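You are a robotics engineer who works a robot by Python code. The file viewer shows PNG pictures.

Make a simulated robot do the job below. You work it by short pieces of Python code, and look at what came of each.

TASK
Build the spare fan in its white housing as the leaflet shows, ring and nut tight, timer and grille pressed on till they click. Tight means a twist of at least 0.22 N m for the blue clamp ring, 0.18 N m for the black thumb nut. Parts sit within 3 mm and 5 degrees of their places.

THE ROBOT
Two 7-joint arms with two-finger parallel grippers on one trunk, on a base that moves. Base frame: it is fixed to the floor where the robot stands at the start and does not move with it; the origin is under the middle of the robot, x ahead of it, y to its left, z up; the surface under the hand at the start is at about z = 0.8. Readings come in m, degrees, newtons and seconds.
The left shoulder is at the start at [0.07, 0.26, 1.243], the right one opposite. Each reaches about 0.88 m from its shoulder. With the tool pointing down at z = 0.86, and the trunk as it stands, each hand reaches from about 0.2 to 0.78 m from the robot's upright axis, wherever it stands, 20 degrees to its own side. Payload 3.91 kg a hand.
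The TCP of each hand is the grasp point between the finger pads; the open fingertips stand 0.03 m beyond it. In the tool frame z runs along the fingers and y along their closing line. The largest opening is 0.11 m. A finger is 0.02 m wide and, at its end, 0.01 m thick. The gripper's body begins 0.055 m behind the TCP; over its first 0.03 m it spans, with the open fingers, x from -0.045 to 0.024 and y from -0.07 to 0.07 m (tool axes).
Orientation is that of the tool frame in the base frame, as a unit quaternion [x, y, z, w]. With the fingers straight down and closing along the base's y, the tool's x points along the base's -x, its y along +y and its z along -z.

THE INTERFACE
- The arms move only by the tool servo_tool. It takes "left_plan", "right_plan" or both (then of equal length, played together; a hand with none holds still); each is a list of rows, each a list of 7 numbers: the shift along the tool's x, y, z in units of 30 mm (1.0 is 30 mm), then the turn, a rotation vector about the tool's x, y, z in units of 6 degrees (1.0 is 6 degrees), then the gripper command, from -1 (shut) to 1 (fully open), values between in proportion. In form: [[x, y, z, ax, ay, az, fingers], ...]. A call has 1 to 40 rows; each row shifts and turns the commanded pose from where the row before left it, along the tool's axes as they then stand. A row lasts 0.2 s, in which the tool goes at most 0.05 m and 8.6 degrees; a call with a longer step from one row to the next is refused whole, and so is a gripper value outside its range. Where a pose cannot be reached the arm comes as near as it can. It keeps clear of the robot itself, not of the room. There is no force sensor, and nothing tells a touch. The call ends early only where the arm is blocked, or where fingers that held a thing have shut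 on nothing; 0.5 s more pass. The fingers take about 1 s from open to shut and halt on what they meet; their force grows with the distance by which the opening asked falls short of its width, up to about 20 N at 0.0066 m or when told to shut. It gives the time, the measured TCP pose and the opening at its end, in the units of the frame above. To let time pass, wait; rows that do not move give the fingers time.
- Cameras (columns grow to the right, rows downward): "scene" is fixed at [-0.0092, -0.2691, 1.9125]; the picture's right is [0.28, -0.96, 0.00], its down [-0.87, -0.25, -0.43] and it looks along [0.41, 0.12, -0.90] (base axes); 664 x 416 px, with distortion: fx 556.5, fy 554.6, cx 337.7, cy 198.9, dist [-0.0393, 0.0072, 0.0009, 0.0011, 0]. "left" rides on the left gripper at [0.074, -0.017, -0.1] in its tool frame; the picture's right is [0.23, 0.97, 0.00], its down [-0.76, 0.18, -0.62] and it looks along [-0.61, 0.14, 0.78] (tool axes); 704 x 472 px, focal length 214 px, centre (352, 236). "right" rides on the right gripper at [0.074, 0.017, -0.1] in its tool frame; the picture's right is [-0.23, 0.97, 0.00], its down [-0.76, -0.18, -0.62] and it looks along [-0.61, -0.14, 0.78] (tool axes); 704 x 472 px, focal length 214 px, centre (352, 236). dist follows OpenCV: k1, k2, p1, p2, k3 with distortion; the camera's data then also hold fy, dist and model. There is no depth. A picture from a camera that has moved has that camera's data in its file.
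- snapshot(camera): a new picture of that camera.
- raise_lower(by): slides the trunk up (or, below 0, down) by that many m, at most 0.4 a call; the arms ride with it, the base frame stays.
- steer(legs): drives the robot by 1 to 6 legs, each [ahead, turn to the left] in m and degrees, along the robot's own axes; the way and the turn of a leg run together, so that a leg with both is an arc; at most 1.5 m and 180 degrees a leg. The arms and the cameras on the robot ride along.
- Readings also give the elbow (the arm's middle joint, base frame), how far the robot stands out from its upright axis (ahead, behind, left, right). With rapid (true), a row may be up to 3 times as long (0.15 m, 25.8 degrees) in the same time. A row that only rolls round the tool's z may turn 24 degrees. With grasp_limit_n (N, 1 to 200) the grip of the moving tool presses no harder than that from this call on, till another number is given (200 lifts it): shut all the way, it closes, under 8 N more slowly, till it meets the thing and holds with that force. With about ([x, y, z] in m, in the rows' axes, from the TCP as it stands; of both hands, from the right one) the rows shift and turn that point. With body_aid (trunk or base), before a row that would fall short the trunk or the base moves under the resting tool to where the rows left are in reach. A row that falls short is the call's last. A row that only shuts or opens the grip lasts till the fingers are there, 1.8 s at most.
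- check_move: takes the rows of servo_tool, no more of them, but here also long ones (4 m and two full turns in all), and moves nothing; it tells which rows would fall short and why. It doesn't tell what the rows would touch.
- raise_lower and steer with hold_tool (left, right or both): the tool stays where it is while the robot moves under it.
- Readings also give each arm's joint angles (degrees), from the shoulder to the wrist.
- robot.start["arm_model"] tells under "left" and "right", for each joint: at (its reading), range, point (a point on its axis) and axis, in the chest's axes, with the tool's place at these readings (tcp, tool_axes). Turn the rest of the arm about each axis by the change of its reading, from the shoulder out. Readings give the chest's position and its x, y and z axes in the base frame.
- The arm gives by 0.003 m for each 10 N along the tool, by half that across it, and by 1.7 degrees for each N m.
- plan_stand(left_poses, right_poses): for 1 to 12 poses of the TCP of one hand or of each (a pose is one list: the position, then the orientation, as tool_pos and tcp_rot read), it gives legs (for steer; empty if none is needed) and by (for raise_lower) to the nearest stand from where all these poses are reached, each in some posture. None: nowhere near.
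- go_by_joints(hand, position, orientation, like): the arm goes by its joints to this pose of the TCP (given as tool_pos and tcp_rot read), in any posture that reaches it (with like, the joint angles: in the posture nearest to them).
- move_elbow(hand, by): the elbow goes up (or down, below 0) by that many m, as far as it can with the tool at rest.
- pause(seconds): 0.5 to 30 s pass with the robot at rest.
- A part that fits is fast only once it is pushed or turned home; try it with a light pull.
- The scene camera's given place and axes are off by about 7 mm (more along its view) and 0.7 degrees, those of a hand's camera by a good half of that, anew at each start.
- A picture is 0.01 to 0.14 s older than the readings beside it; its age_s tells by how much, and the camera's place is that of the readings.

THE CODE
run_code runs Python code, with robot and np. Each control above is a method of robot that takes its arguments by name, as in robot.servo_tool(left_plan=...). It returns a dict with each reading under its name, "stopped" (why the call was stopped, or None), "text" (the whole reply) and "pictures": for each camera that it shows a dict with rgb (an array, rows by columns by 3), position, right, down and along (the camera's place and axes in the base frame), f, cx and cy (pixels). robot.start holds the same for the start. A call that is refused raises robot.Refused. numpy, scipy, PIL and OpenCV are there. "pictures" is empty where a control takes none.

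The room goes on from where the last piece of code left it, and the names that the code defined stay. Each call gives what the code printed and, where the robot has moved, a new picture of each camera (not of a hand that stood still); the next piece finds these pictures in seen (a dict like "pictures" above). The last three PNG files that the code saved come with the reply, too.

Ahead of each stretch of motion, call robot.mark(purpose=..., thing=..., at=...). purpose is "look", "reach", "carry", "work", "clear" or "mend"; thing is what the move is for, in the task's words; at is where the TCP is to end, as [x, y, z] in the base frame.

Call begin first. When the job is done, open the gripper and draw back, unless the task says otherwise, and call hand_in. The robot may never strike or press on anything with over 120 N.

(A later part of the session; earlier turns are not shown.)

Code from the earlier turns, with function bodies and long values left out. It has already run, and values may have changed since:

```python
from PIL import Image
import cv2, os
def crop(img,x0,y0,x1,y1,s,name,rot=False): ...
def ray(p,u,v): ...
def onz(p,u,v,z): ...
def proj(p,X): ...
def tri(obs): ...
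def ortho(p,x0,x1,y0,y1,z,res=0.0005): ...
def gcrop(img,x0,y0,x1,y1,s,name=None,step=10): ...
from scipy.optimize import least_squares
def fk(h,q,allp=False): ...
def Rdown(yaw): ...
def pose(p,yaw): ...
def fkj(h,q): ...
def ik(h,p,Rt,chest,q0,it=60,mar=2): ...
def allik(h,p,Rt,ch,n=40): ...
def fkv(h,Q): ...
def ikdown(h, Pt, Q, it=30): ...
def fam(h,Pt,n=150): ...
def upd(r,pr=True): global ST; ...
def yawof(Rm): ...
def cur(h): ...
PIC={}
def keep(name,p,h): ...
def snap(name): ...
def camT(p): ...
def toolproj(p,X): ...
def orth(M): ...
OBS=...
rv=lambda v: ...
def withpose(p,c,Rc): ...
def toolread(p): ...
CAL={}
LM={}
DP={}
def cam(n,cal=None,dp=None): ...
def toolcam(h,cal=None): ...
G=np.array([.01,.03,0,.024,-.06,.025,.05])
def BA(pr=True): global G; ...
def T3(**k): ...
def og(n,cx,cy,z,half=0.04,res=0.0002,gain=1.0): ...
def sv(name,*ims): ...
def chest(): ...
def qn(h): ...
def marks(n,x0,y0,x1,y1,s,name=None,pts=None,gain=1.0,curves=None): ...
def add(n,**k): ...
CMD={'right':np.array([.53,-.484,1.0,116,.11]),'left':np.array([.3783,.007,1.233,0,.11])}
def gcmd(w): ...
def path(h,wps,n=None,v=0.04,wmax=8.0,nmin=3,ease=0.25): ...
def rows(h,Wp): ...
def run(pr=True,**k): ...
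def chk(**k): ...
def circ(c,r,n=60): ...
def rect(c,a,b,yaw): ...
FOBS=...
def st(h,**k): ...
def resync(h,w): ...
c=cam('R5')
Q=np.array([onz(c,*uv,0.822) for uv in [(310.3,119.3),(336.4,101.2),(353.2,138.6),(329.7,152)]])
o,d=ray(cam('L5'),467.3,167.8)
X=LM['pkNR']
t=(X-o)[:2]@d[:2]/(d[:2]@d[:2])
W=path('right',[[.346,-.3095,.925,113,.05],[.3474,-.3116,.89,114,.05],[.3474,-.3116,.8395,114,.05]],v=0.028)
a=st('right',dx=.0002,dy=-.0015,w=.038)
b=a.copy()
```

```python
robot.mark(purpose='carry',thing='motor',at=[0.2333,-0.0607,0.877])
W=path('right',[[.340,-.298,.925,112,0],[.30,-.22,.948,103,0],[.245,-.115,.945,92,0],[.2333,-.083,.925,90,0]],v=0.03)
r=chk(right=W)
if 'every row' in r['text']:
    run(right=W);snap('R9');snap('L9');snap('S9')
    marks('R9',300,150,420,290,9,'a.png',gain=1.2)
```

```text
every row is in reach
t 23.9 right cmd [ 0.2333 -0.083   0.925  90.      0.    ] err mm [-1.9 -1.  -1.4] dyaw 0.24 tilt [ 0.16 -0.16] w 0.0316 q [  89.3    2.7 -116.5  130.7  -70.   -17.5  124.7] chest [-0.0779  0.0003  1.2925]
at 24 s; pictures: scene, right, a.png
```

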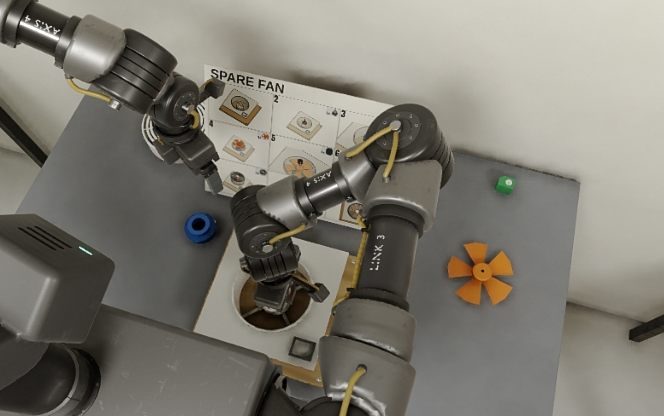

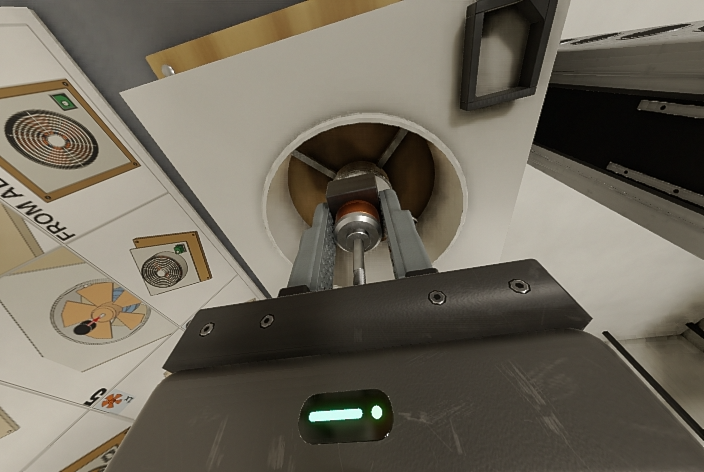

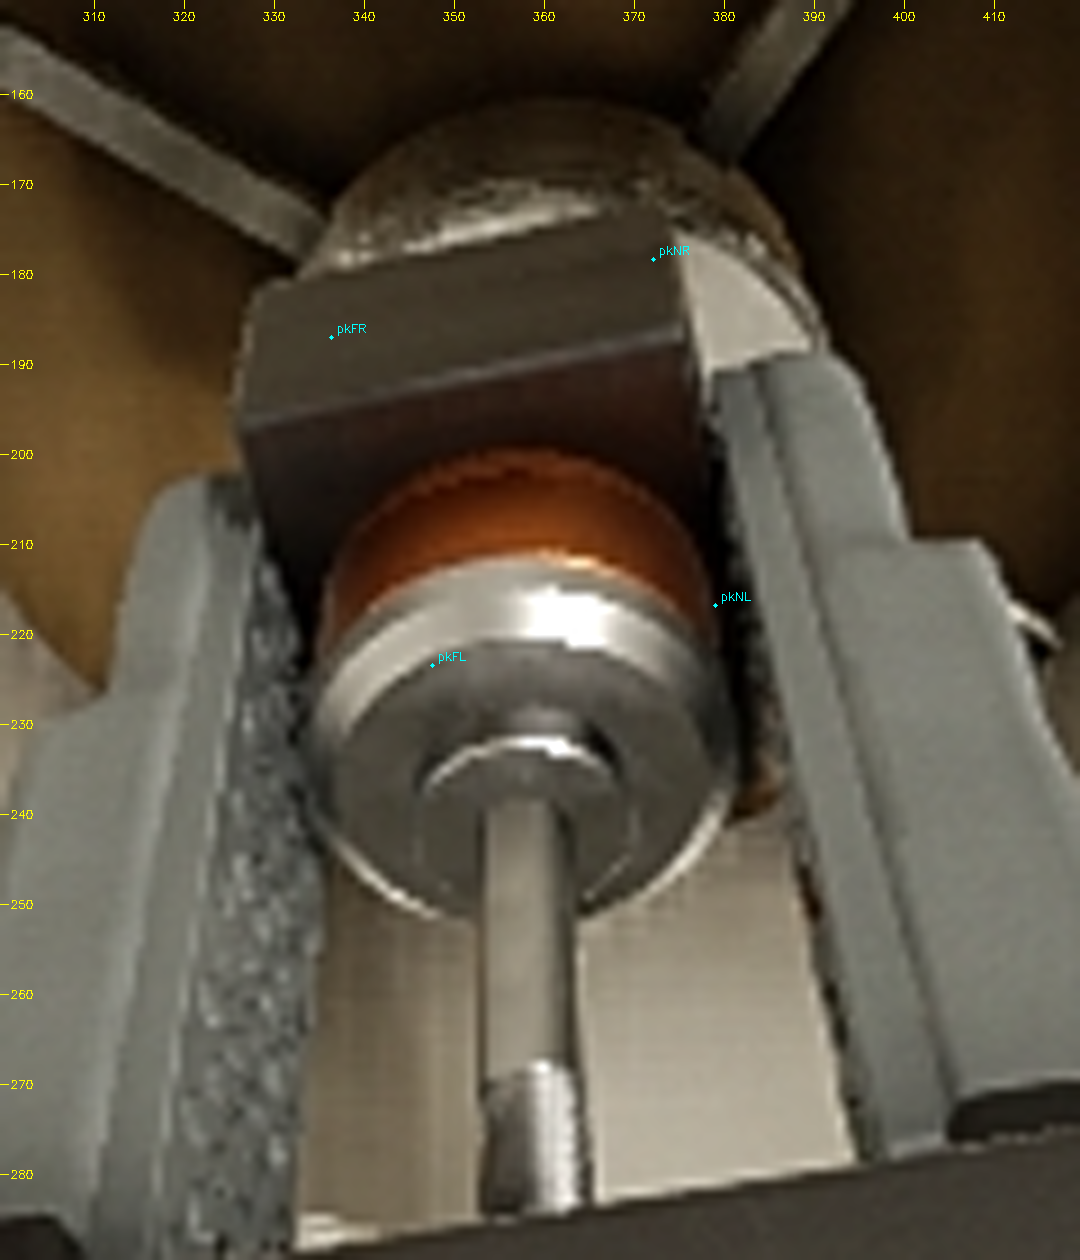

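```python
from scipy.ndimage import map_coordinates, gaussian_filter1d
HM=dict(cx=.2331,cy=-.0607,yaw=0.,a=.118,zp=.877,tp=.004,ri=.0745,zc=.883,zb=.817,rb=.0745,rh=.031,zh=.846,pa=.0164,pb=.0204,sx=-.0875,sy=-.088,sa=.0175,sb=.0215,zs=.887)
HK=list(HM)
def hpts(m,kind,t,side=None):
    # points and outward normals in the base frame
    if kind in('rim','bot','hub'):
        r,z={'rim':(m['ri'],m['zc']),'bot':(m['rb'],m['zb']),'hub':(m['rh'],m['zh'])}[kind]
        N=np.stack([np.cos(t),np.sin(t),0*t],1);X=N*r+[0,0,z]
    else:
        ox,oy,a,b,z={'plT':(0,0,m['a'],m['a'],m['zp']),'plB':(0,0,m['a'],m['a'],m['zp']-m['tp']),'pk':(0,0,m['pa'],m['pb'],m['zh']),'soT':(m['sx'],m['sy'],m['sa'],m['sb'],m['zs']),'soB':(m['sx'],m['sy'],m['sa'],m['sb'],m['zp'])}[kind]
        n=np.array([[1,0,0],[0,1,0],[-1,0,0],[0,-1,0.]])[side];tt=np.array([-n[1],n[0],0])
        X=(n+t[:,None]*tt)*[a,b,0]+[ox,oy,z];N=np.tile(n,(len(t),1))
    c,s=np.cos(m['yaw']),np.sin(m['yaw']);Rz=np.array([[c,s,0],[-s,c,0],[0,0,1]])
    return X@Rz+[m['cx'],m['cy'],0],N@Rz
def findedge(c,X,N,pol,win=2.5,thr=6,chan=None):
    # pol=+1: brighter outward
    g=c['rgb'].astype(float)@(np.array([.2,.4,.4]) if chan is None else np.array(chan))
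    uv=proj(c,X);Tn=np.cross([0,0,1.],N);tt=proj(c,X+Tn*1e-4)-uv;tt/=np.linalg.norm(tt,axis=1)[:,None]
    nn=np.stack([-tt[:,1],tt[:,0]],1);nn*=np.sign(((proj(c,X+N*1e-4)-uv)*nn).sum(1))[:,None]
    s=np.arange(-win-1,win+1.01,0.125);pr=0
    for o in(-1,0,1):
        Pp=uv[:,None]+nn[:,None]*s[None,:,None]+o*tt[:,None]
        pr=pr+map_coordinates(g,[Pp[...,1],Pp[...,0]],order=1,mode='nearest')/3
    d=gaussian_filter1d(pr,5,axis=1,order=1)*8;d=np.abs(d) if pol==0 else d*pol
    d=d[:,8:-8];s=s[8:-8];k=d.argmax(1);H,Wd=g.shape
    ok=(d.max(1)>thr)&(k>0)&(k<len(s)-1)&(uv[:,0]>4)&(uv[:,0]<Wd-5)&(uv[:,1]>4)&(uv[:,1]<H-5)&((X-c['position'])@c['along']>0.02)
    return uv+nn*s[k][:,None],nn,ok
MASK={}
def gmask(n):
    c=cam(n);M=np.zeros(c['rgb'].shape[:2],np.uint8)
    if n[0]!='S':
        h=c['h'];tc=toolcam(h);w=c['w']
        for sy in(-1,1):
            X=[[sx*.0105,sy*(w/2+t),z] for sx in(-1,1) for z,tk in((.031,.012),(.01,.018),(-.06,.025)) for t in(0,tk)]
            cv2.fillConvexPoly(M,cv2.convexHull(proj(tc,X).astype(np.int32)),1)
        poly=[(180,305),(560,245),(605,310),(704,472),(95,472),(160,365)] if h=='right' else [(150,228),(525,288),(562,355),(635,472),(0,472),(0,420),(105,310),(100,285)]
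        cv2.fillPoly(M,[np.array(poly)],1)
    for pl in MASK.get(n,[]): cv2.fillPoly(M,[np.array(pl,np.int32)],1)
    return cv2.dilate(M,np.ones((7,7),np.uint8))
EDG={}
def hedges(n,win=2.5):
    c=cam(n);o=c['position'];M=gmask(n);out=[];m=HM;ctr=np.array([m['cx'],m['cy']])
    def rad(X,z): return np.linalg.norm((o+(X-o)*((z-o[2])/(X[:,2]-o[2]))[:,None])[:,:2]-ctr,axis=1)
    items=[('rim',None,1,np.linspace(0,2*np.pi,90,endpoint=False)),('bot',None,1,np.linspace(0,2*np.pi,80,endpoint=False)),('hub',None,-1,np.linspace(0,2*np.pi,40,endpoint=False))]
    for sd in range(4):
        X,N=hpts(m,'plT',np.zeros(1),sd);items.append(('plB' if (o-X[0])@N[0]>0 else 'plT',sd,-1,np.linspace(-.95,.95,30)))
        X,N=hpts(m,'soT',np.zeros(1),sd);items.append(('soB' if (o-X[0])@N[0]>0 else 'soT',sd,1,np.linspace(-.75,.75,8)))
        items.append(('pk',sd,1,np.linspace(-.7,.7,8)))
    for k,sd,pol,t in items:
        if k in SKIP.get(n,SKIP['*']): continue
        X,N=hpts(m,k,t,sd);e,nn,ok=findedge(c,X,N,pol,win)
        ok&=M[np.clip(e[:,1].round().astype(int),0,M.shape[0]-1),np.clip(e[:,0].round().astype(int),0,M.shape[1]-1)]==0
        if k in('bot','hub','pk'): ok&=rad(X,m['zc'])<m['ri']-.004
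        if k=='bot': ok&=(rad(X,m['zh'])>m['rh']+.005)&(np.abs((np.degrees(t)%90)-45)>9)
        if k=='hub': ok&=((o-X)*N).sum(1)<0
        if k=='rim': ok&=((o-X)*N).sum(1)>0.01
        if ok.sum()>=3: out.append((k,sd,pol,t[ok],e[ok],nn[ok]))
    EDG[n]=out
SKIP={'*':[]}
def eres(c,E,m,b):
    return np.concatenate([((proj(c,hpts(m,k,t,sd)[0])-e)*nn).sum(1)-b*pol for k,sd,pol,t,e,nn in E])
def showe(n,box,s,name=None):
    x0,y0,x1,y1=box;c=cam(n);im=gcrop(c['rgb'],*box,s,step=20)
    for it in EDG[n]:
        for (u,v),r_ in zip(it[4],eres(c,[it],HM,EB[c['h']])):
            cv2.circle(im,(int((u-x0+.5)*s),int((v-y0+.5)*s)),2,(0,255,0) if abs(r_)<.35 else (255,0,0) if r_>0 else (0,80,255),-1)
    if name: Image.fromarray(im).save(name)
    return im
EB={'scene':0.,'left':0.,'right':0.}
MOT=[(322,178),(376,168),(385,290),(330,290)]
MASK['R9']=[MOT];MASK['S5']=[[(150,318),(268,351),(285,366),(285,372),(330,390),(330,416),(150,416)]]
for n in('S5','L0','L1','L5','R1','R5','R9'): hedges(n,3)
sv('a.png',showe('S5',(180,210,370,400),4),showe('L5',(360,30,590,250),4))
showe('R9',(100,0,600,310),3,'b.png')
gcrop(PIC['L9']['rgb'],380,60,704,280,4,'c.png');
```

```text
at 24 s; pictures: a.png, b.png, c.png
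```

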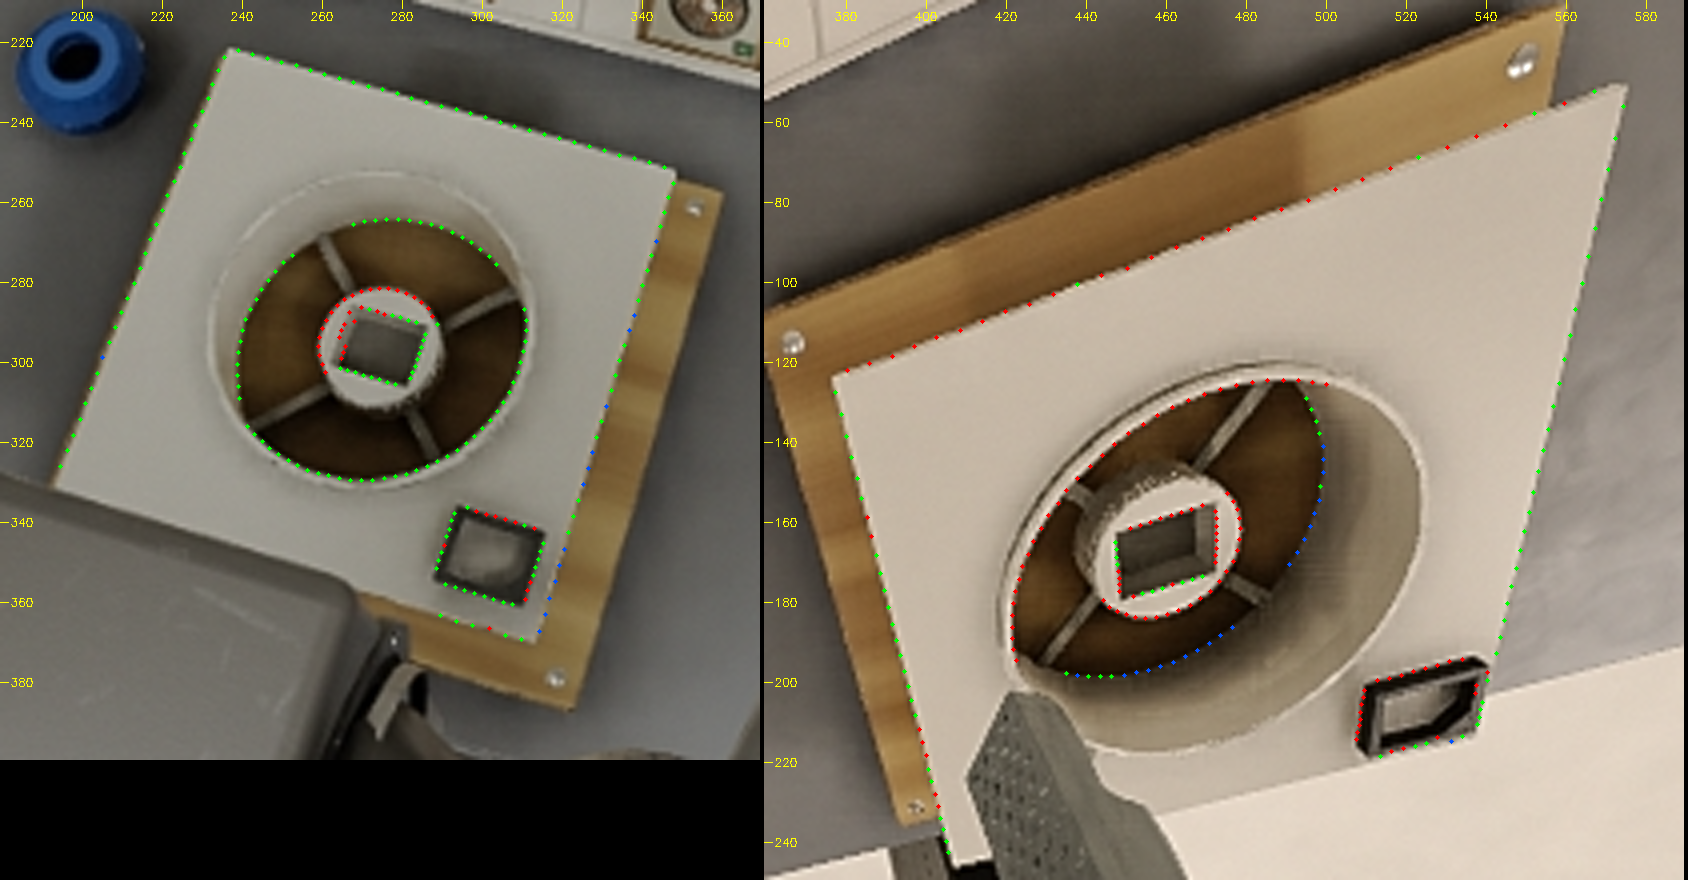

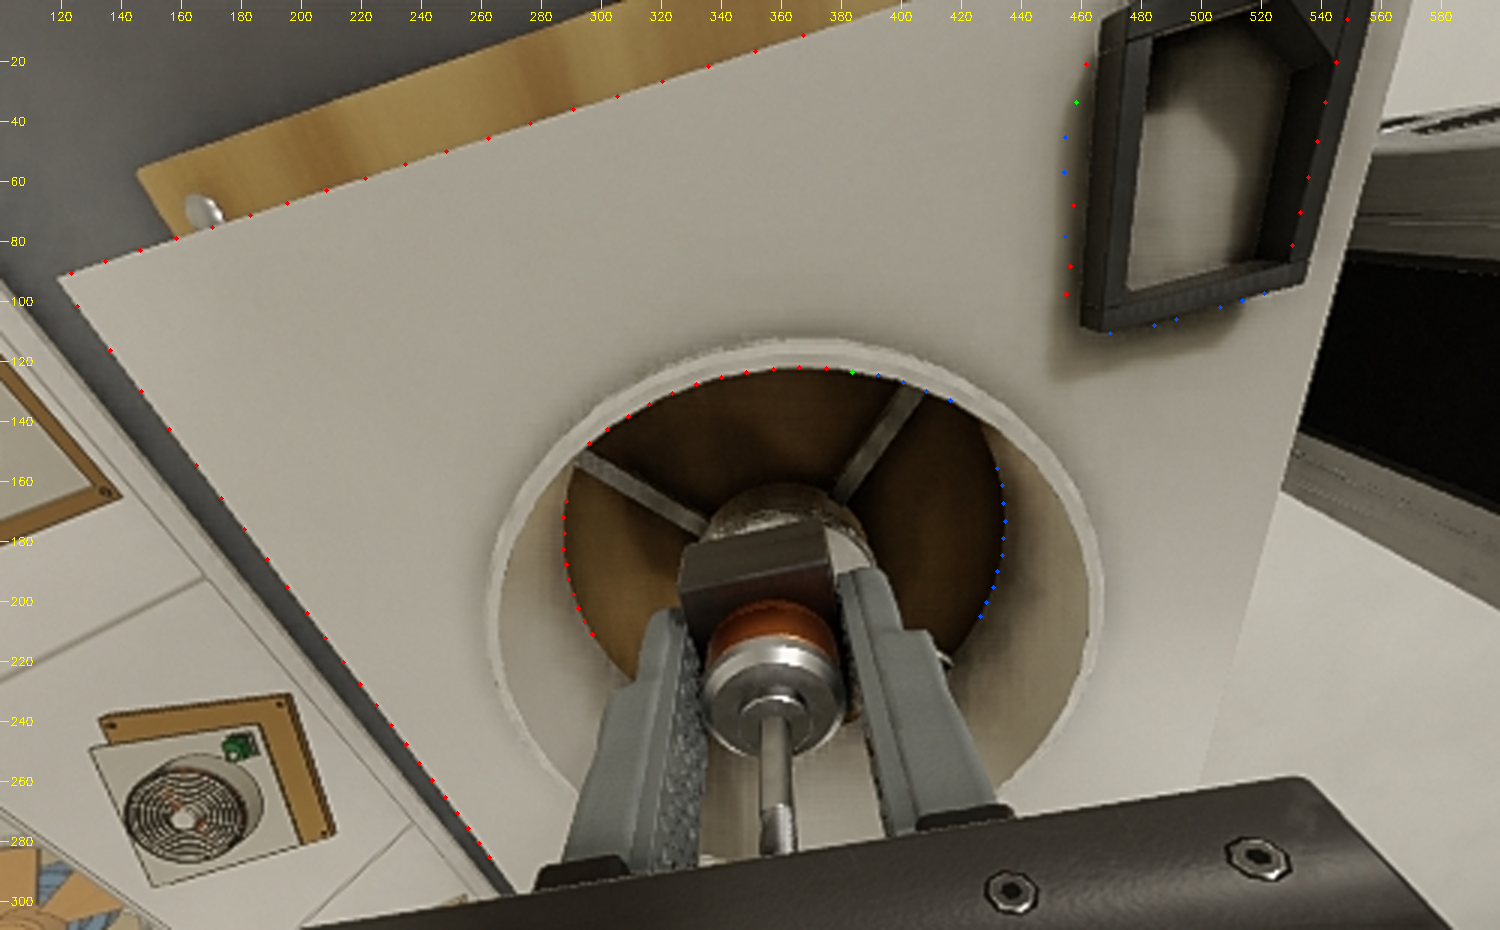

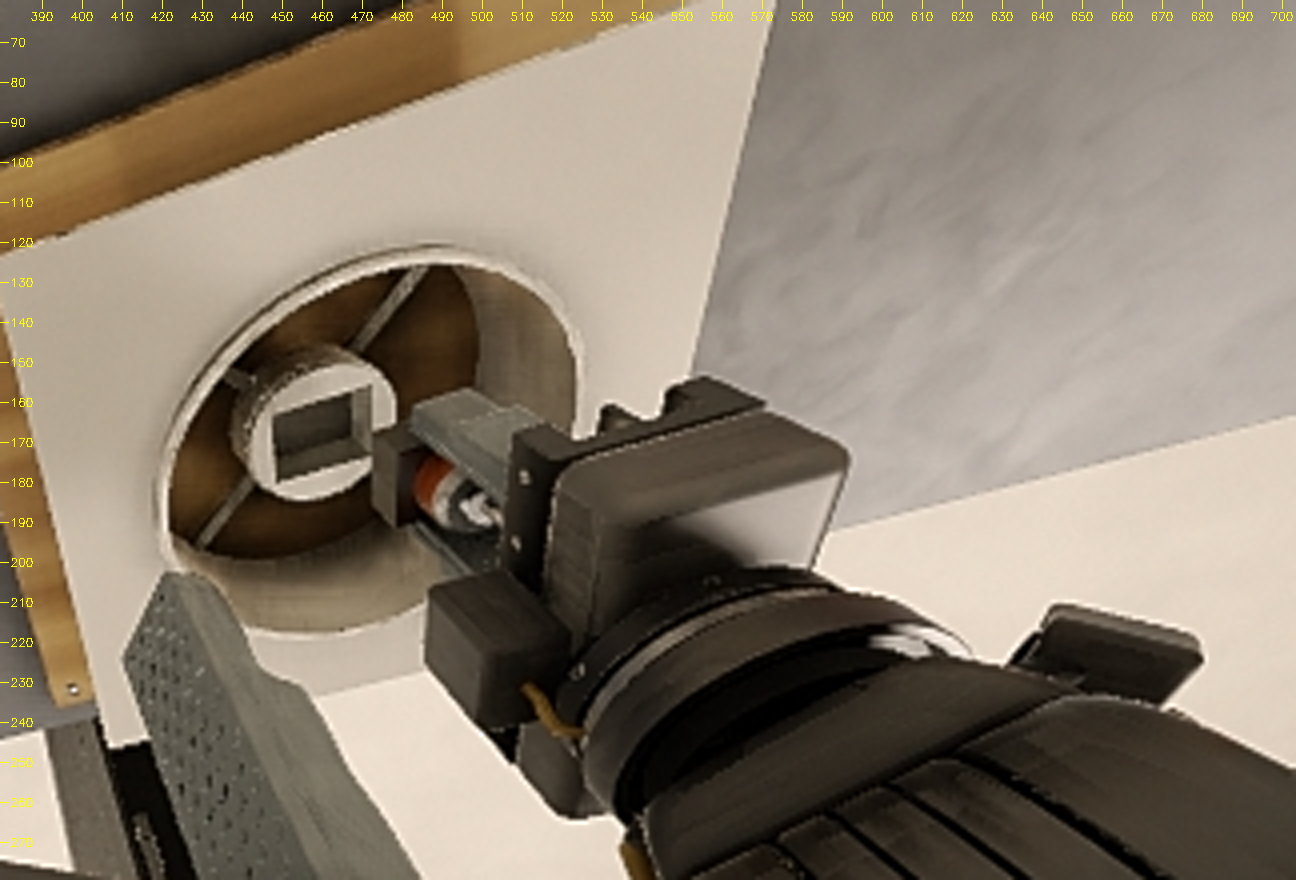

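```python
SP,SR=0.0008,np.radians(0.12)
from scipy.sparse import lil_matrix
def fres(cal,g):
    r=[];tc={h:toolcam(h,cal) for h in('left','right')}
    for h,k,sx,sy,w,u,v in FOBS:
        if k=='tip': r+=list(proj(tc[h],[sx*g[0],sy*(w/2+g[2]),g[1]])[0]-[u,v])
        elif k=='screw': r+=list((proj(tc[h],[g[3],sy*g[5+sx],g[4]])[0]-[u,v])*2)
        else:
            a,b=proj(tc[h],[[sx*g[0],sy*(w/2+g[2]),z] for z in(0.03,-0.04)]);t=(b-a)/np.linalg.norm(b-a);r.append((t[0]*(v-a[1])-t[1]*(u-a[0]))*.7)
    return np.array(r)
def BA2(prl=False):
    global G
    names=sorted({n for o in OBS.values() for n in o}|{n for n in EDG if EDG[n] and n in USE});hn=[n for n in names if n[0]!='S'];ls=[l for l in OBS if len(OBS[l])>1]
    for l in ls:
        if l not in LM: LM[l]=tri([(cam(n),*uv) for n,uv in OBS[l].items()])[0]
    h0=np.array([HM[k] for k in HK]);o1=28+len(HK)
    x0=np.r_[CAL['scene'],CAL['left'],CAL['right'],G,np.array(list(EB.values()))*1e-3,h0,np.concatenate([DP.get(n,np.zeros(6)) for n in hn]),np.concatenate([LM[l] for l in ls])]
    idx={n:[i for i,l in enumerate(ls) if n in OBS[l]] for n in names};uvs={n:np.array([OBS[ls[i]][n] for i in idx[n]]) for n in names}
    def un(x): return {'scene':x[:6],'left':x[6:12],'right':x[12:18]},x[18:25],dict(zip(EB,x[25:28]*1e3)),dict(zip(HK,x[28:o1])),{n:x[o1+6*i:o1+6+6*i] for i,n in enumerate(hn)},x[o1+6*len(hn):].reshape(-1,3)
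    def f(x):
        cal,g,eb,m,dp,X=un(x);r=[]
        for n in names:
            c=cam(n,cal,dp)
            if idx[n]: r.append((proj(c,X[idx[n]])-uvs[n]).ravel()/0.4)
            if n in USE and EDG[n]:
                e=eres(c,EDG[n],m,eb[c['h']])/0.35;r.append(np.sign(e)*np.sqrt(np.log1p(e*e)))
        r.append(fres(cal,g)/0.5)
        r.append(cal['scene']/np.r_[[.007]*3,[.01]*3])
        for h in('left','right'): r.append(cal[h]/np.r_[[.003]*3,[.006]*3])
        r.append((g[:3]-[.01,.03,0])/[.001,.0007,.0005]);r.append(x[25:28]*1e3/.3);r.append((x[28:o1]-h0)/.01);r.append([(m['ri']-m['rb'])/.0003])
        for n in hn: r.append(dp[n]/np.r_[[SP]*3,[SR]*3])
        return np.concatenate(r)
    s=least_squares(f,x0,x_scale=0.001,max_nfev=25,ftol=1e-5)
    cal,G,eb,m,dp,X=un(s.x);CAL.update(cal);DP.update(dp);LM.update(dict(zip(ls,X)));EB.update(eb);HM.update(m)
    sd=np.sqrt(np.diag(np.linalg.pinv(s.jac.T@s.jac)));sc,sg,_,sm,_,sX=un(sd)
    print('cost',s.cost,len(s.fun)-len(x0))
    for h in cal: print(h,cal[h][:3]*1000,np.degrees(cal[h][3:]),'sd',(sc[h][:3]*1000).round(1),np.degrees(sc[h][3:]).round(2),'bias %.2f'%eb[h])
    print('G',G,'fres',np.abs(fres(cal,G)).max())
    print(' '.join('%s=%.2f(%.2f)'%(k,m[k]*1e3,sm[k]*1e3) for k in m))
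    for n in hn: print(n,(dp[n][:3]*1000).round(1),np.degrees(dp[n][3:]).round(2),end='; ')
    print({n:float(np.median(np.abs(eres(cam(n),EDG[n],HM,EB[PIC[n]['h']]))).round(2)) for n in USE if EDG[n]})
    if prl:
        for i,l in enumerate(ls): print(l,X[i],end='; ')
USE=['S5','L0','L1','L5','R1','R5','R9']
add('R9',boardFR=(145,57))
for l in('soFL','soFR','soNR','soNL','pkFL','pkFR','pkNL','pkNR'): OBS.pop(l)
BA2()
for n in USE: hedges(n,1.5 if n!='R9' else 3)
BA2()
showe('R9',(100,0,600,310),3,'b.png');sv('a.png',showe('S5',(180,210,370,400),4),showe('L5',(360,30,590,250),4))
```

```text
cost 161.545263930624 958
scene [-4.5477  6.196   2.9891] [ 0.0002 -0.0488  0.0089] sd [2.4 1.9 1.6] [0.13 0.09 0.06] bias 0.13
left [-2.9894  1.5328  0.0317] [-0.0678 -0.1537 -0.166 ] sd [0.3 0.2 0.8] [0.08 0.07 0.05] bias 0.17
right [ 2.325  -3.6073  0.9884] [0.4042 0.1721 0.1825] sd [0.3 0.2 0.8] [0.08 0.06 0.05] bias 0.16
G [ 0.0098  0.03    0.0007  0.0236 -0.0636  0.0252  0.0459] fres 1.0844884428541945
cx=232.16(0.40) cy=-61.16(0.41) yaw=0.64(1.03) a=117.78(0.19) zp=877.17(0.95) tp=5.27(0.57) ri=74.76(0.16) zc=885.42(0.97) zb=818.17(1.08) rb=74.76(0.20) rh=29.56(0.17) zh=845.09(0.97) pa=16.32(0.15) pb=20.23(0.16) sx=-85.92(0.22) sy=-87.52(0.18) sa=15.37(0.25) sb=21.14(0.19) zs=888.12(1.07)
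L0 [-0.1  0.4 -0.1] [-0.01 -0.01  0.02]; L1 [-0.6 -0.1  0.7] [-0.09  0.03  0.03]; L5 [0.4 0.2 0.2] [-0.07 -0.05 -0.03]; R0 [ 0.2  0.3 -0.3] [ 0.02 -0.    0.  ]; R1 [ 0.   0.6 -0.1] [ 0.05 -0.02  0.03]; R2 [-0.3 -0.1 -0.7] [-0.06 -0.02 -0.01]; R3 [-0.6 -0.4 -0.6] [ 0.05  0.03 -0.06]; R5 [0.1 0.1 0.8] [0.03 0.02 0.07]; R9 [ 1.  -0.9 -0.1] [-0.08 -0.04  0.03]; {'S5': 0.09, 'L0': 0.11, 'L1': 0.06, 'L5': 0.09, 'R1': 0.07, 'R5': 0.12, 'R9': 0.09}
cost 109.47159357316207 955
scene [-5.4778  6.4226  2.6247] [ 0.0483 -0.0242  0.0111] sd [2.3 1.9 1.6] [0.12 0.09 0.06] bias 0.14
left [-2.9378  1.5163 -0.0053] [-0.0798 -0.1513 -0.1677] sd [0.3 0.2 0.8] [0.08 0.07 0.05] bias 0.19
right [ 2.3878 -3.5958  0.9603] [0.3838 0.1733 0.1833] sd [0.3 0.2 0.8] [0.07 0.06 0.05] bias 0.20
G [ 0.0098  0.03    0.0007  0.0236 -0.0636  0.0252  0.0459] fres 1.0921169263561126
cx=232.18(0.40) cy=-61.18(0.41) yaw=0.66(1.02) a=117.71(0.19) zp=877.37(0.94) tp=5.37(0.56) ri=74.79(0.16) zc=885.52(0.97) zb=818.41(1.07) rb=74.76(0.19) rh=29.46(0.18) zh=845.36(0.97) pa=16.35(0.15) pb=20.29(0.15) sx=-85.75(0.21) sy=-87.51(0.18) sa=15.10(0.17) sb=21.12(0.18) zs=888.61(1.04)
L0 [-0.2  0.4 -0. ] [-0.01 -0.    0.02]; L1 [-0.6 -0.1  0.7] [-0.09  0.03  0.03]; L5 [0.4 0.1 0.3] [-0.08 -0.04 -0.03]; R0 [ 0.2  0.3 -0.3] [0.02 0.   0.  ]; R1 [-0.   0.6 -0.1] [ 0.06 -0.02  0.02]; R2 [-0.3 -0.2 -0.7] [-0.06 -0.02 -0.02]; R3 [-0.6 -0.4 -0.6] [ 0.05  0.03 -0.06]; R5 [0.1 0.1 0.8] [0.03 0.02 0.07]; R9 [ 1.  -0.9 -0.1] [-0.05 -0.05  0.05]; {'S5': 0.11, 'L0': 0.1, 'L1': 0.06, 'L5': 0.08, 'R1': 0.05, 'R5': 0.17, 'R9': 0.07}
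at 24 s; pictures: b.png, a.png
```

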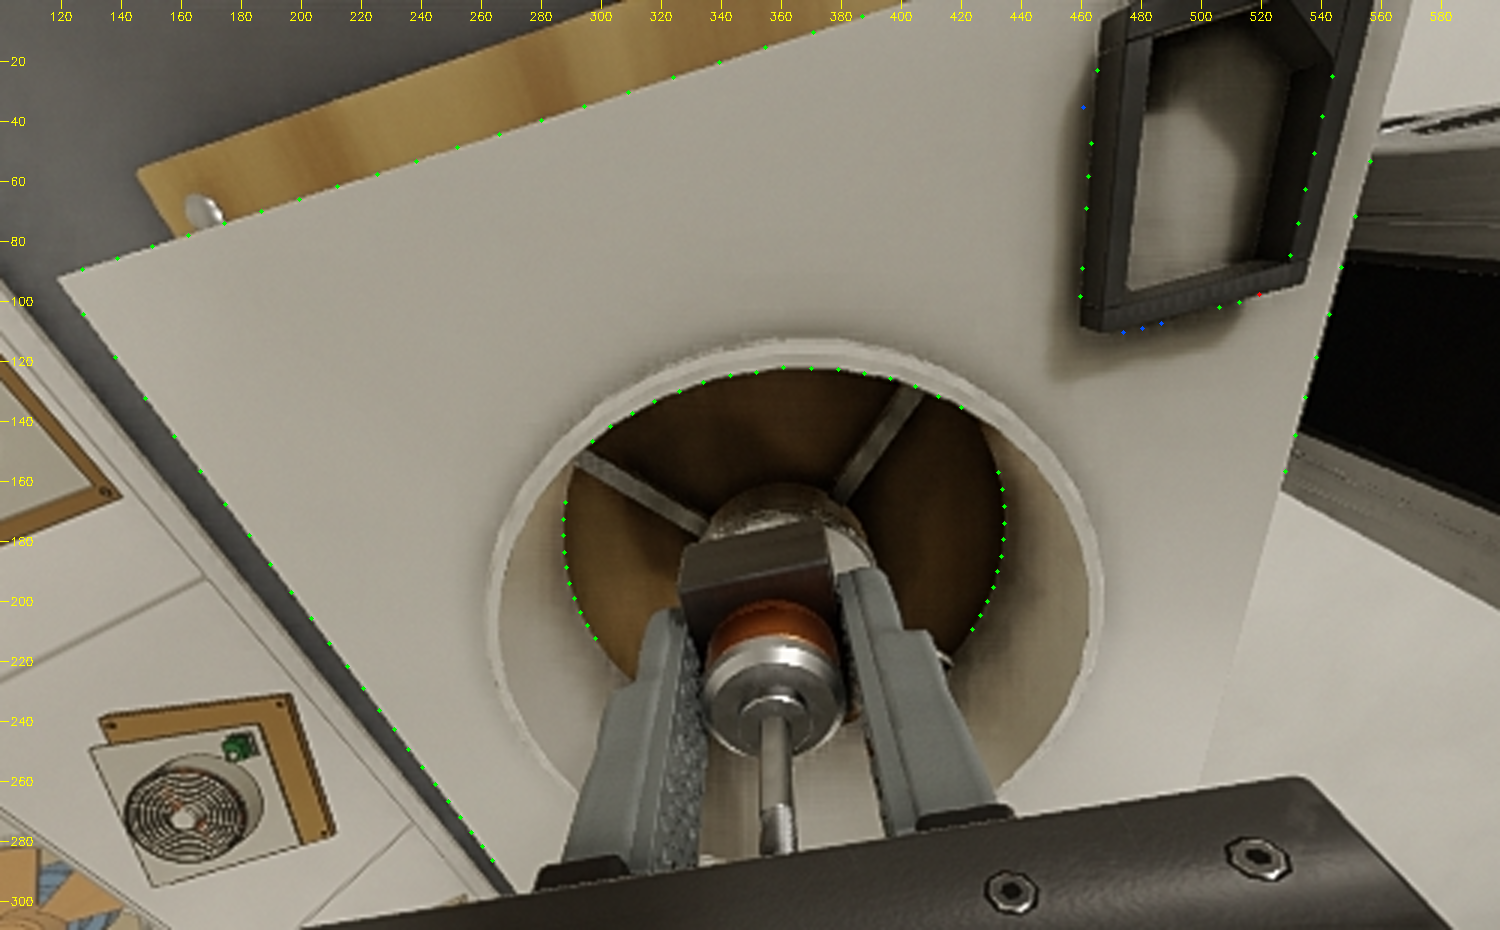

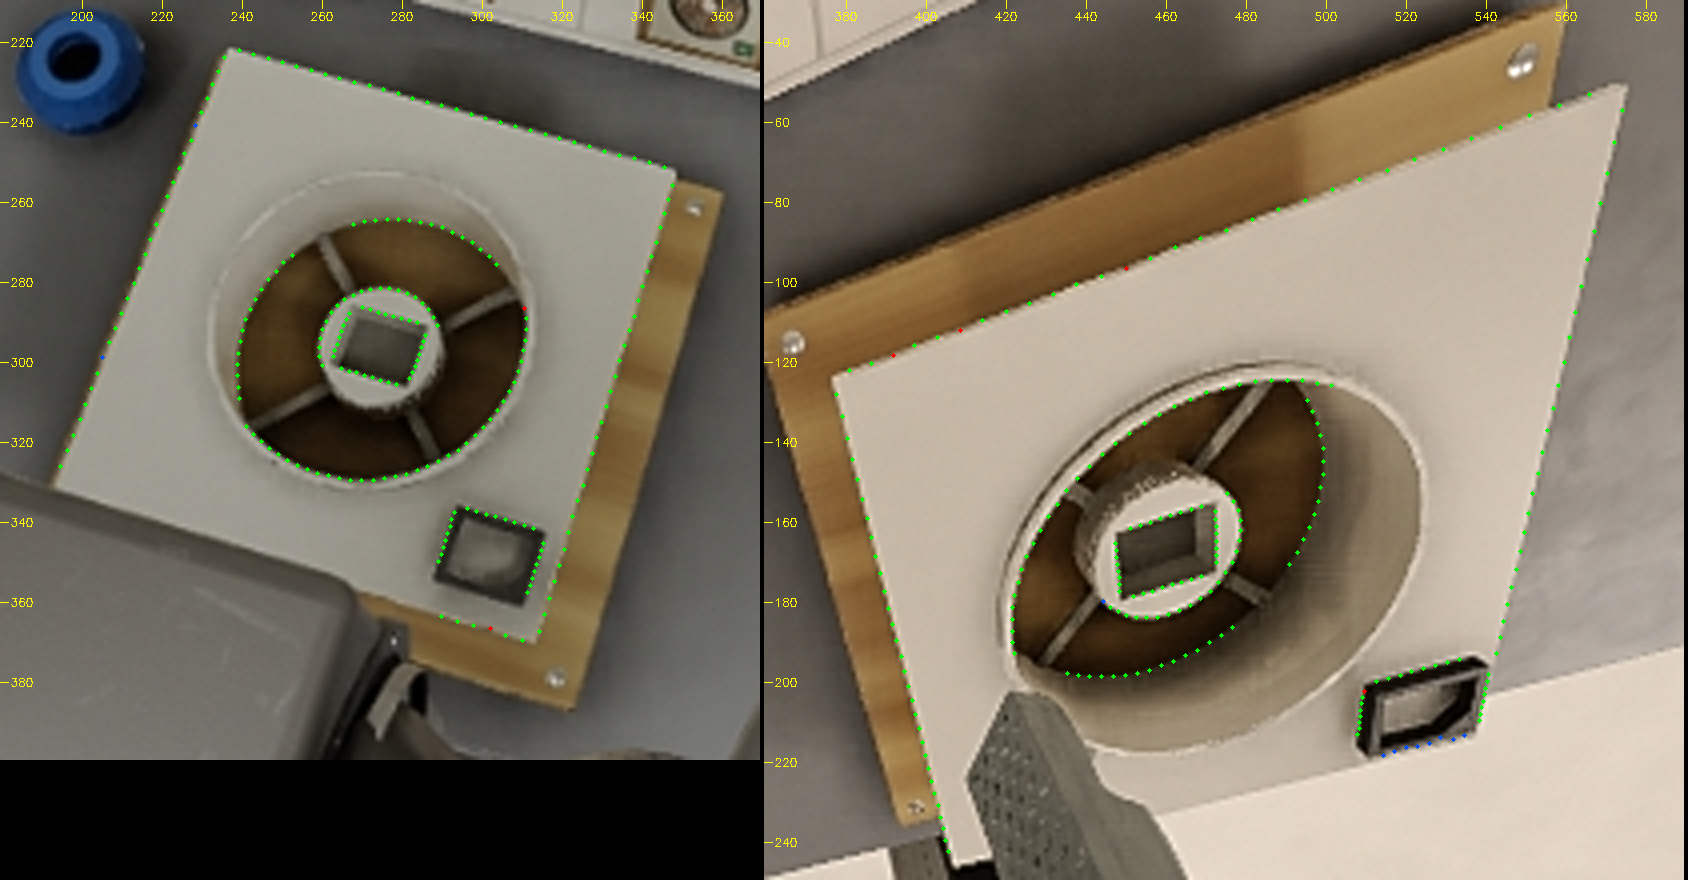

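```python
HM.update(sx=-.0875,sa=.0171,zs=.8875)
SKIP['*']=[]
def locate(n,skip=('soT','soB'),pr=True):
    SKIP[n]=list(skip);h=PIC[n]['h']
    for win in(3.5,1.5):
        hedges(n,win)
        def f(e):
            r=eres(cam(n,None,{n:e}),EDG[n],HM,EB[h])/0.3
            return np.r_[np.sign(r)*np.sqrt(np.log1p(r*r)),e/np.r_[[SP*1.5]*3,[SR*1.5]*3]]
        s=least_squares(f,DP.get(n,np.zeros(6)),x_scale=.001);DP[n]=s.x
    c=cam(n);sd=np.sqrt(np.diag(np.linalg.inv(s.jac.T@s.jac)))
    if pr: print(n,'tcp',c['tp'],'yaw %.2f'%yawof(c['tR']),'tilt',np.degrees(c['tR'][:2,2]).round(2),'vs cmd',((c['tp']-CMD[h][:3])*1e3).round(2),'sd',(sd[:3]*1e3).round(2),np.degrees(sd[3:]).round(2),'n',len(s.fun),'res %.2f'%np.median(np.abs(eres(c,EDG[n],HM,EB[h]))))
    return c
MASK['L9']=[[(470,165),(495,155),(560,150),(704,200),(704,300),(520,300),(470,190)]]
locate('L9');c=locate('R9')
def tool2w(c,X): return np.atleast_2d(X)@c['tR'].T+c['tp']
def mcorn(x,s): # x: ox,oy,ztop,L,W,H,tilt
    return np.array([x[0],x[1],x[2]])+rv([0,x[6],0])@np.array([s[0]*x[3]/2,s[1]*x[4]/2,s[2]*x[5]])
mo=[((1,-1,0),(325,196)),((1,1,0),(376.7,185.7)),((1,-1,1),(327.7,181.4)),((1,1,1),(373.5,171.4)),((-1,1,0),(384.7,236.7))]
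x0=np.array([0,0,.018,.0396,.0316,.021,0])
s=least_squares(lambda x:np.r_[np.concatenate([proj(toolcam('right'),mcorn(x,k))[0]-uv for k,uv in mo])/.4,(x-x0)/[.01,.001,.001,.0005,.0005,.002,.01]],x0,x_scale=.001);print(s.x,s.fun.round(1));MX=s.x
def mcurves(c): return [tool2w(c,[mcorn(MX,(a,b,z)) for a,b in((1,1),(1,-1),(-1,-1),(-1,1),(1,1))]) for z in(0,1)]
sv('a.png',marks('L9',460,150,520,205,12,pts={},curves=mcurves(c)),marks('L9',460,150,520,205,12,pts={}))
```

```text
L9 tcp [0.3544 0.0922 1.1036] yaw 147.82 tilt [ 0.18 -0.07] vs cmd [ 1.16 -0.59  0.3 ] sd [0.31 0.37 0.45] [0.08 0.07 0.05] n 165 res 0.07
R9 tcp [ 0.2327 -0.0839  0.9236] yaw 90.29 tilt [ 0.19 -0.21] vs cmd [-0.57 -0.89 -1.43] sd [0.15 0.06 0.06] [0.06 0.07 0.03] n 94 res 0.06
[0.0001 0.0002 0.0181 0.0396 0.0315 0.0213 0.0018] [-0.1  1.  -0.9 -1.   0.3  0.4 -0.6 -0.2  1.4 -0.2  0.   0.2  0.1 -0.  -0.2  0.2  0.2]
at 24 s; pictures: a.png
```

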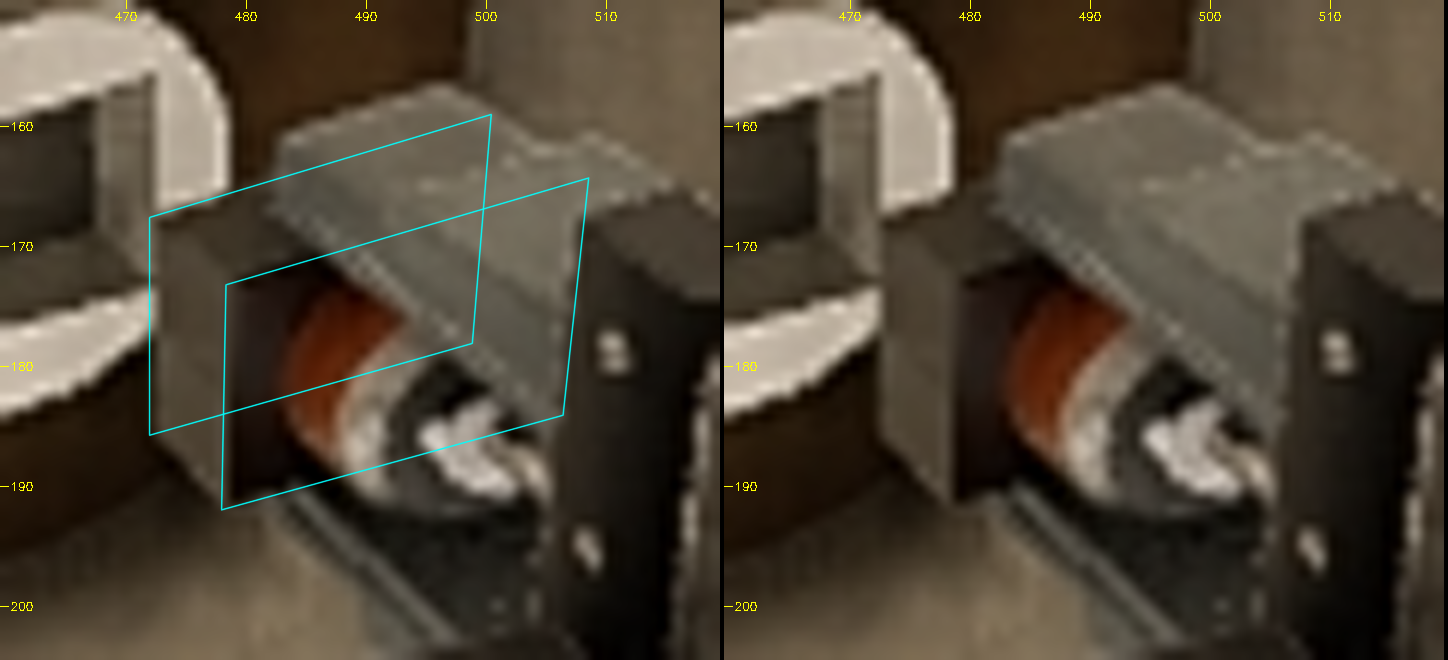

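```python
def rebase(h,c):
    CMD[h][:3]=c['tp'];CMD[h][3]+=(yawof(c['tR'])-CMD[h][3]+180)%360-180
rebase('right',c)
run(right=path('right',[[.2323,-.064,.903,90.04,0],[.2323,-.0607,.8872,90.04,0]],n=5))
snap('R10');snap('L10');MASK['R10']=[MOT];c=locate('R10')
MASK['L10']=[[(447,160),(472,145),(560,130),(704,170),(704,300),(500,300),(447,185)]];locate('L10',('pk','soT','soB'))
PK=rect([HM['cx'],HM['cy'],HM['zh']],2*HM['pa'],2*HM['pb'],0.04)
sv('a.png',marks('L10',435,140,495,195,12,pts={},curves=mcurves(c)[1:]),marks('L10',435,140,495,195,12,pts={}))
marks('R10',305,150,405,215,12,'b.png',pts={},curves=[PK]);print(tool2w(c,mcorn(MX,(0,0,1))))
```

```text
t 25.3 right cmd [ 0.2323 -0.0607  0.8872 90.04    0.    ] err mm [-0.2  2.   1.1] dyaw -0.20 tilt [ 0.24 -0.24] w 0.0316 q [  84.3   -0.4 -118.2  123.4  -69.3  -20.   121.8] chest [-0.0779  0.0005  1.2925]
R10 tcp [ 0.2324 -0.0599  0.8886] yaw 89.85 tilt [ 0.21 -0.2 ] vs cmd [0.07 0.77 1.45] sd [0.25 0.25 0.09] [0.13 0.14 0.14] n 43 res 0.10
L10 tcp [0.3542 0.0922 1.1036] yaw 147.83 tilt [ 0.19 -0.07] vs cmd [ 1.04 -0.59  0.33] sd [0.44 0.4  0.47] [0.09 0.11 0.05] n 115 res 0.06
[[ 0.2323 -0.0602  0.8492]]
at 25 s; pictures: scene, right, a.png, b.png
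```

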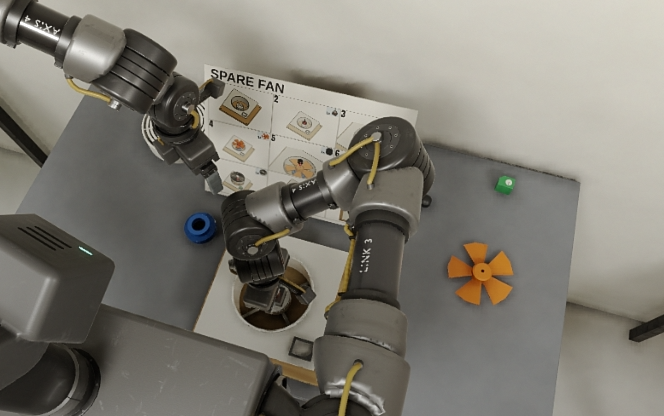

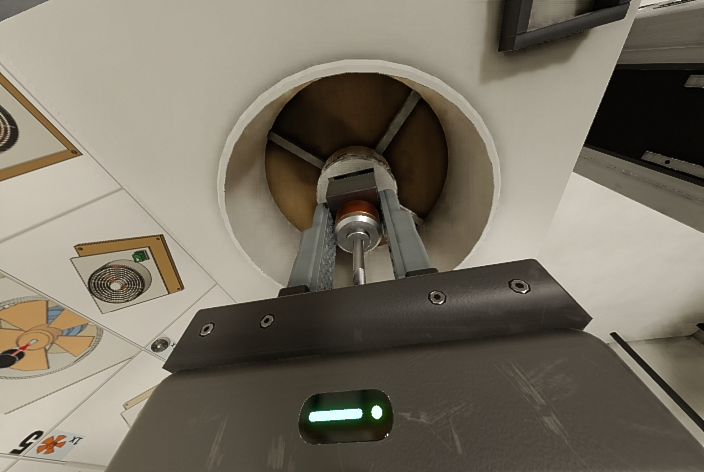

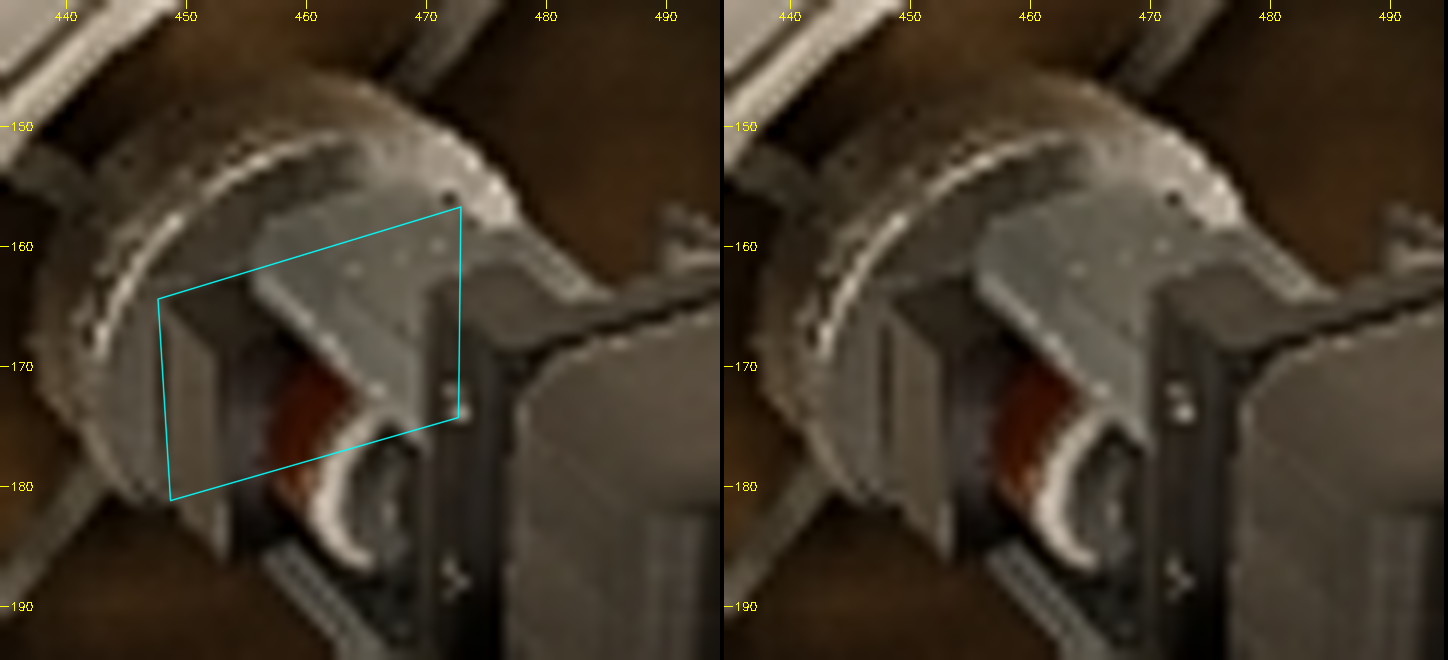

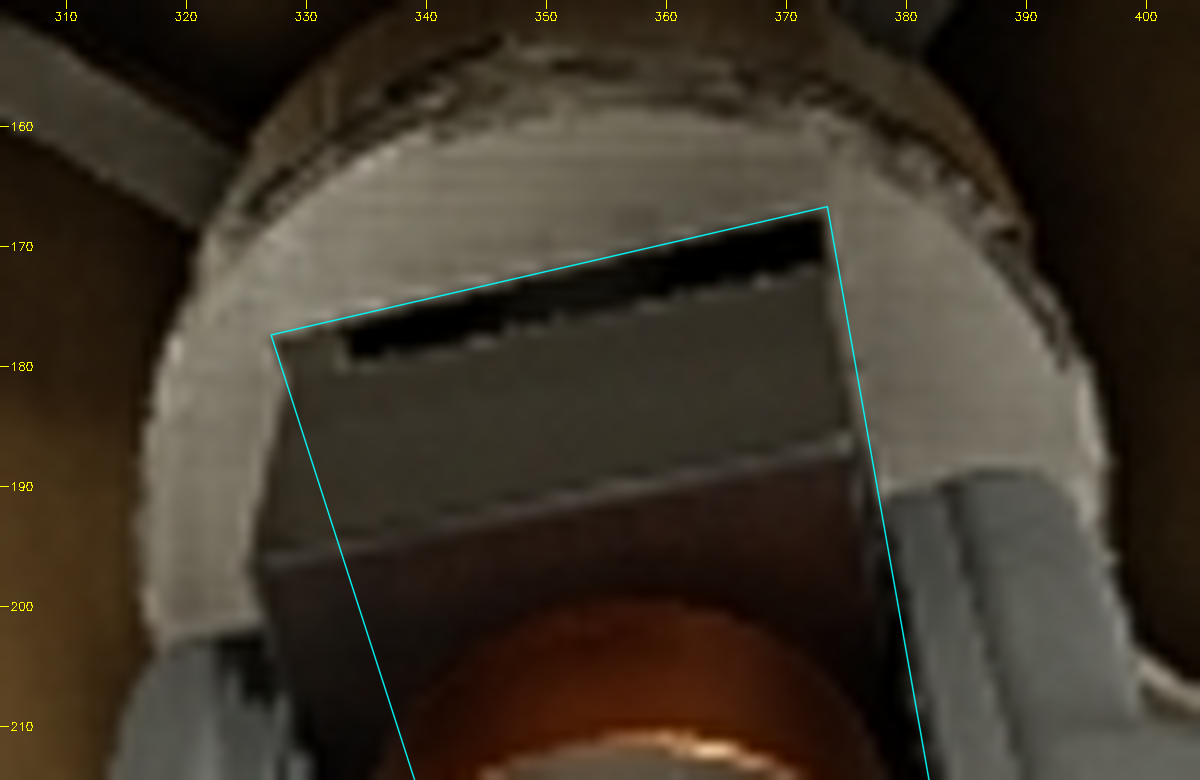

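```python
def lin(h,tgt,n): return CMD[h]+(np.array(tgt)-CMD[h])*(np.arange(1,n+1)/n)[:,None]
run(right=lin('right',st('right',dy=-.0008,dx=-.0001,dz=-.0025,dyaw=.15),2))
snap('R11');MASK['R11']=[MOT];c=locate('R11');b=tool2w(c,mcorn(MX,(0,0,1)))[0];print(b)
if abs(b[0]-HM['cx'])<.0004 and abs(b[1]-.0002-HM['cy'])<.0004:
    run(right=lin('right',st('right',dz=.8378-b[2]),4))
    snap('R12');MASK['R12']=[MOT];c=locate('R12');print(tool2w(c,mcorn(MX,(0,0,1))))
    marks('R12',305,150,405,260,10,'b.png',pts={},curves=[PK]+mcurves(c))
else: marks('R11',305,150,405,215,12,'b.png',pts={},curves=[PK])
```

```text
t 25.9 right cmd [ 0.2322 -0.0615  0.8847 90.19    0.    ] err mm [-0.2  2.1  1.6] dyaw -0.51 tilt [ 0.24 -0.24] w 0.0316 q [  84.    -0.4 -118.3  123.2  -69.3  -20.3  121.7] chest [-0.0779  0.0004  1.2925]
R11 tcp [ 0.2324 -0.0608  0.886 ] yaw 89.24 tilt [-0.17  0.24] vs cmd [0.23 0.72 1.34] sd [0.25 0.25 0.08] [0.07 0.12 0.08] n 59 res 0.08
[ 0.2321 -0.0607  0.8466]
t 27.0 right cmd [ 0.2322 -0.0615  0.8759 90.19    0.    ] err mm [0.2 0.3 0.9] dyaw -0.35 tilt [ 0.24 -0.24] w 0.0316 q [  82.9   -0.2 -118.9  122.   -68.9  -21.1  120.3] chest [-0.078   0.0002  1.2925]
R12 tcp [ 0.2322 -0.0607  0.8781] yaw 89.87 tilt [ 0.17 -0.19] vs cmd [0.03 0.83 2.27] sd [0.21 0.22 0.09] [0.13 0.13 0.14] n 43 res 0.09
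[[ 0.2322 -0.0609  0.8387]]
at 27 s; pictures: scene, right, b.png
```

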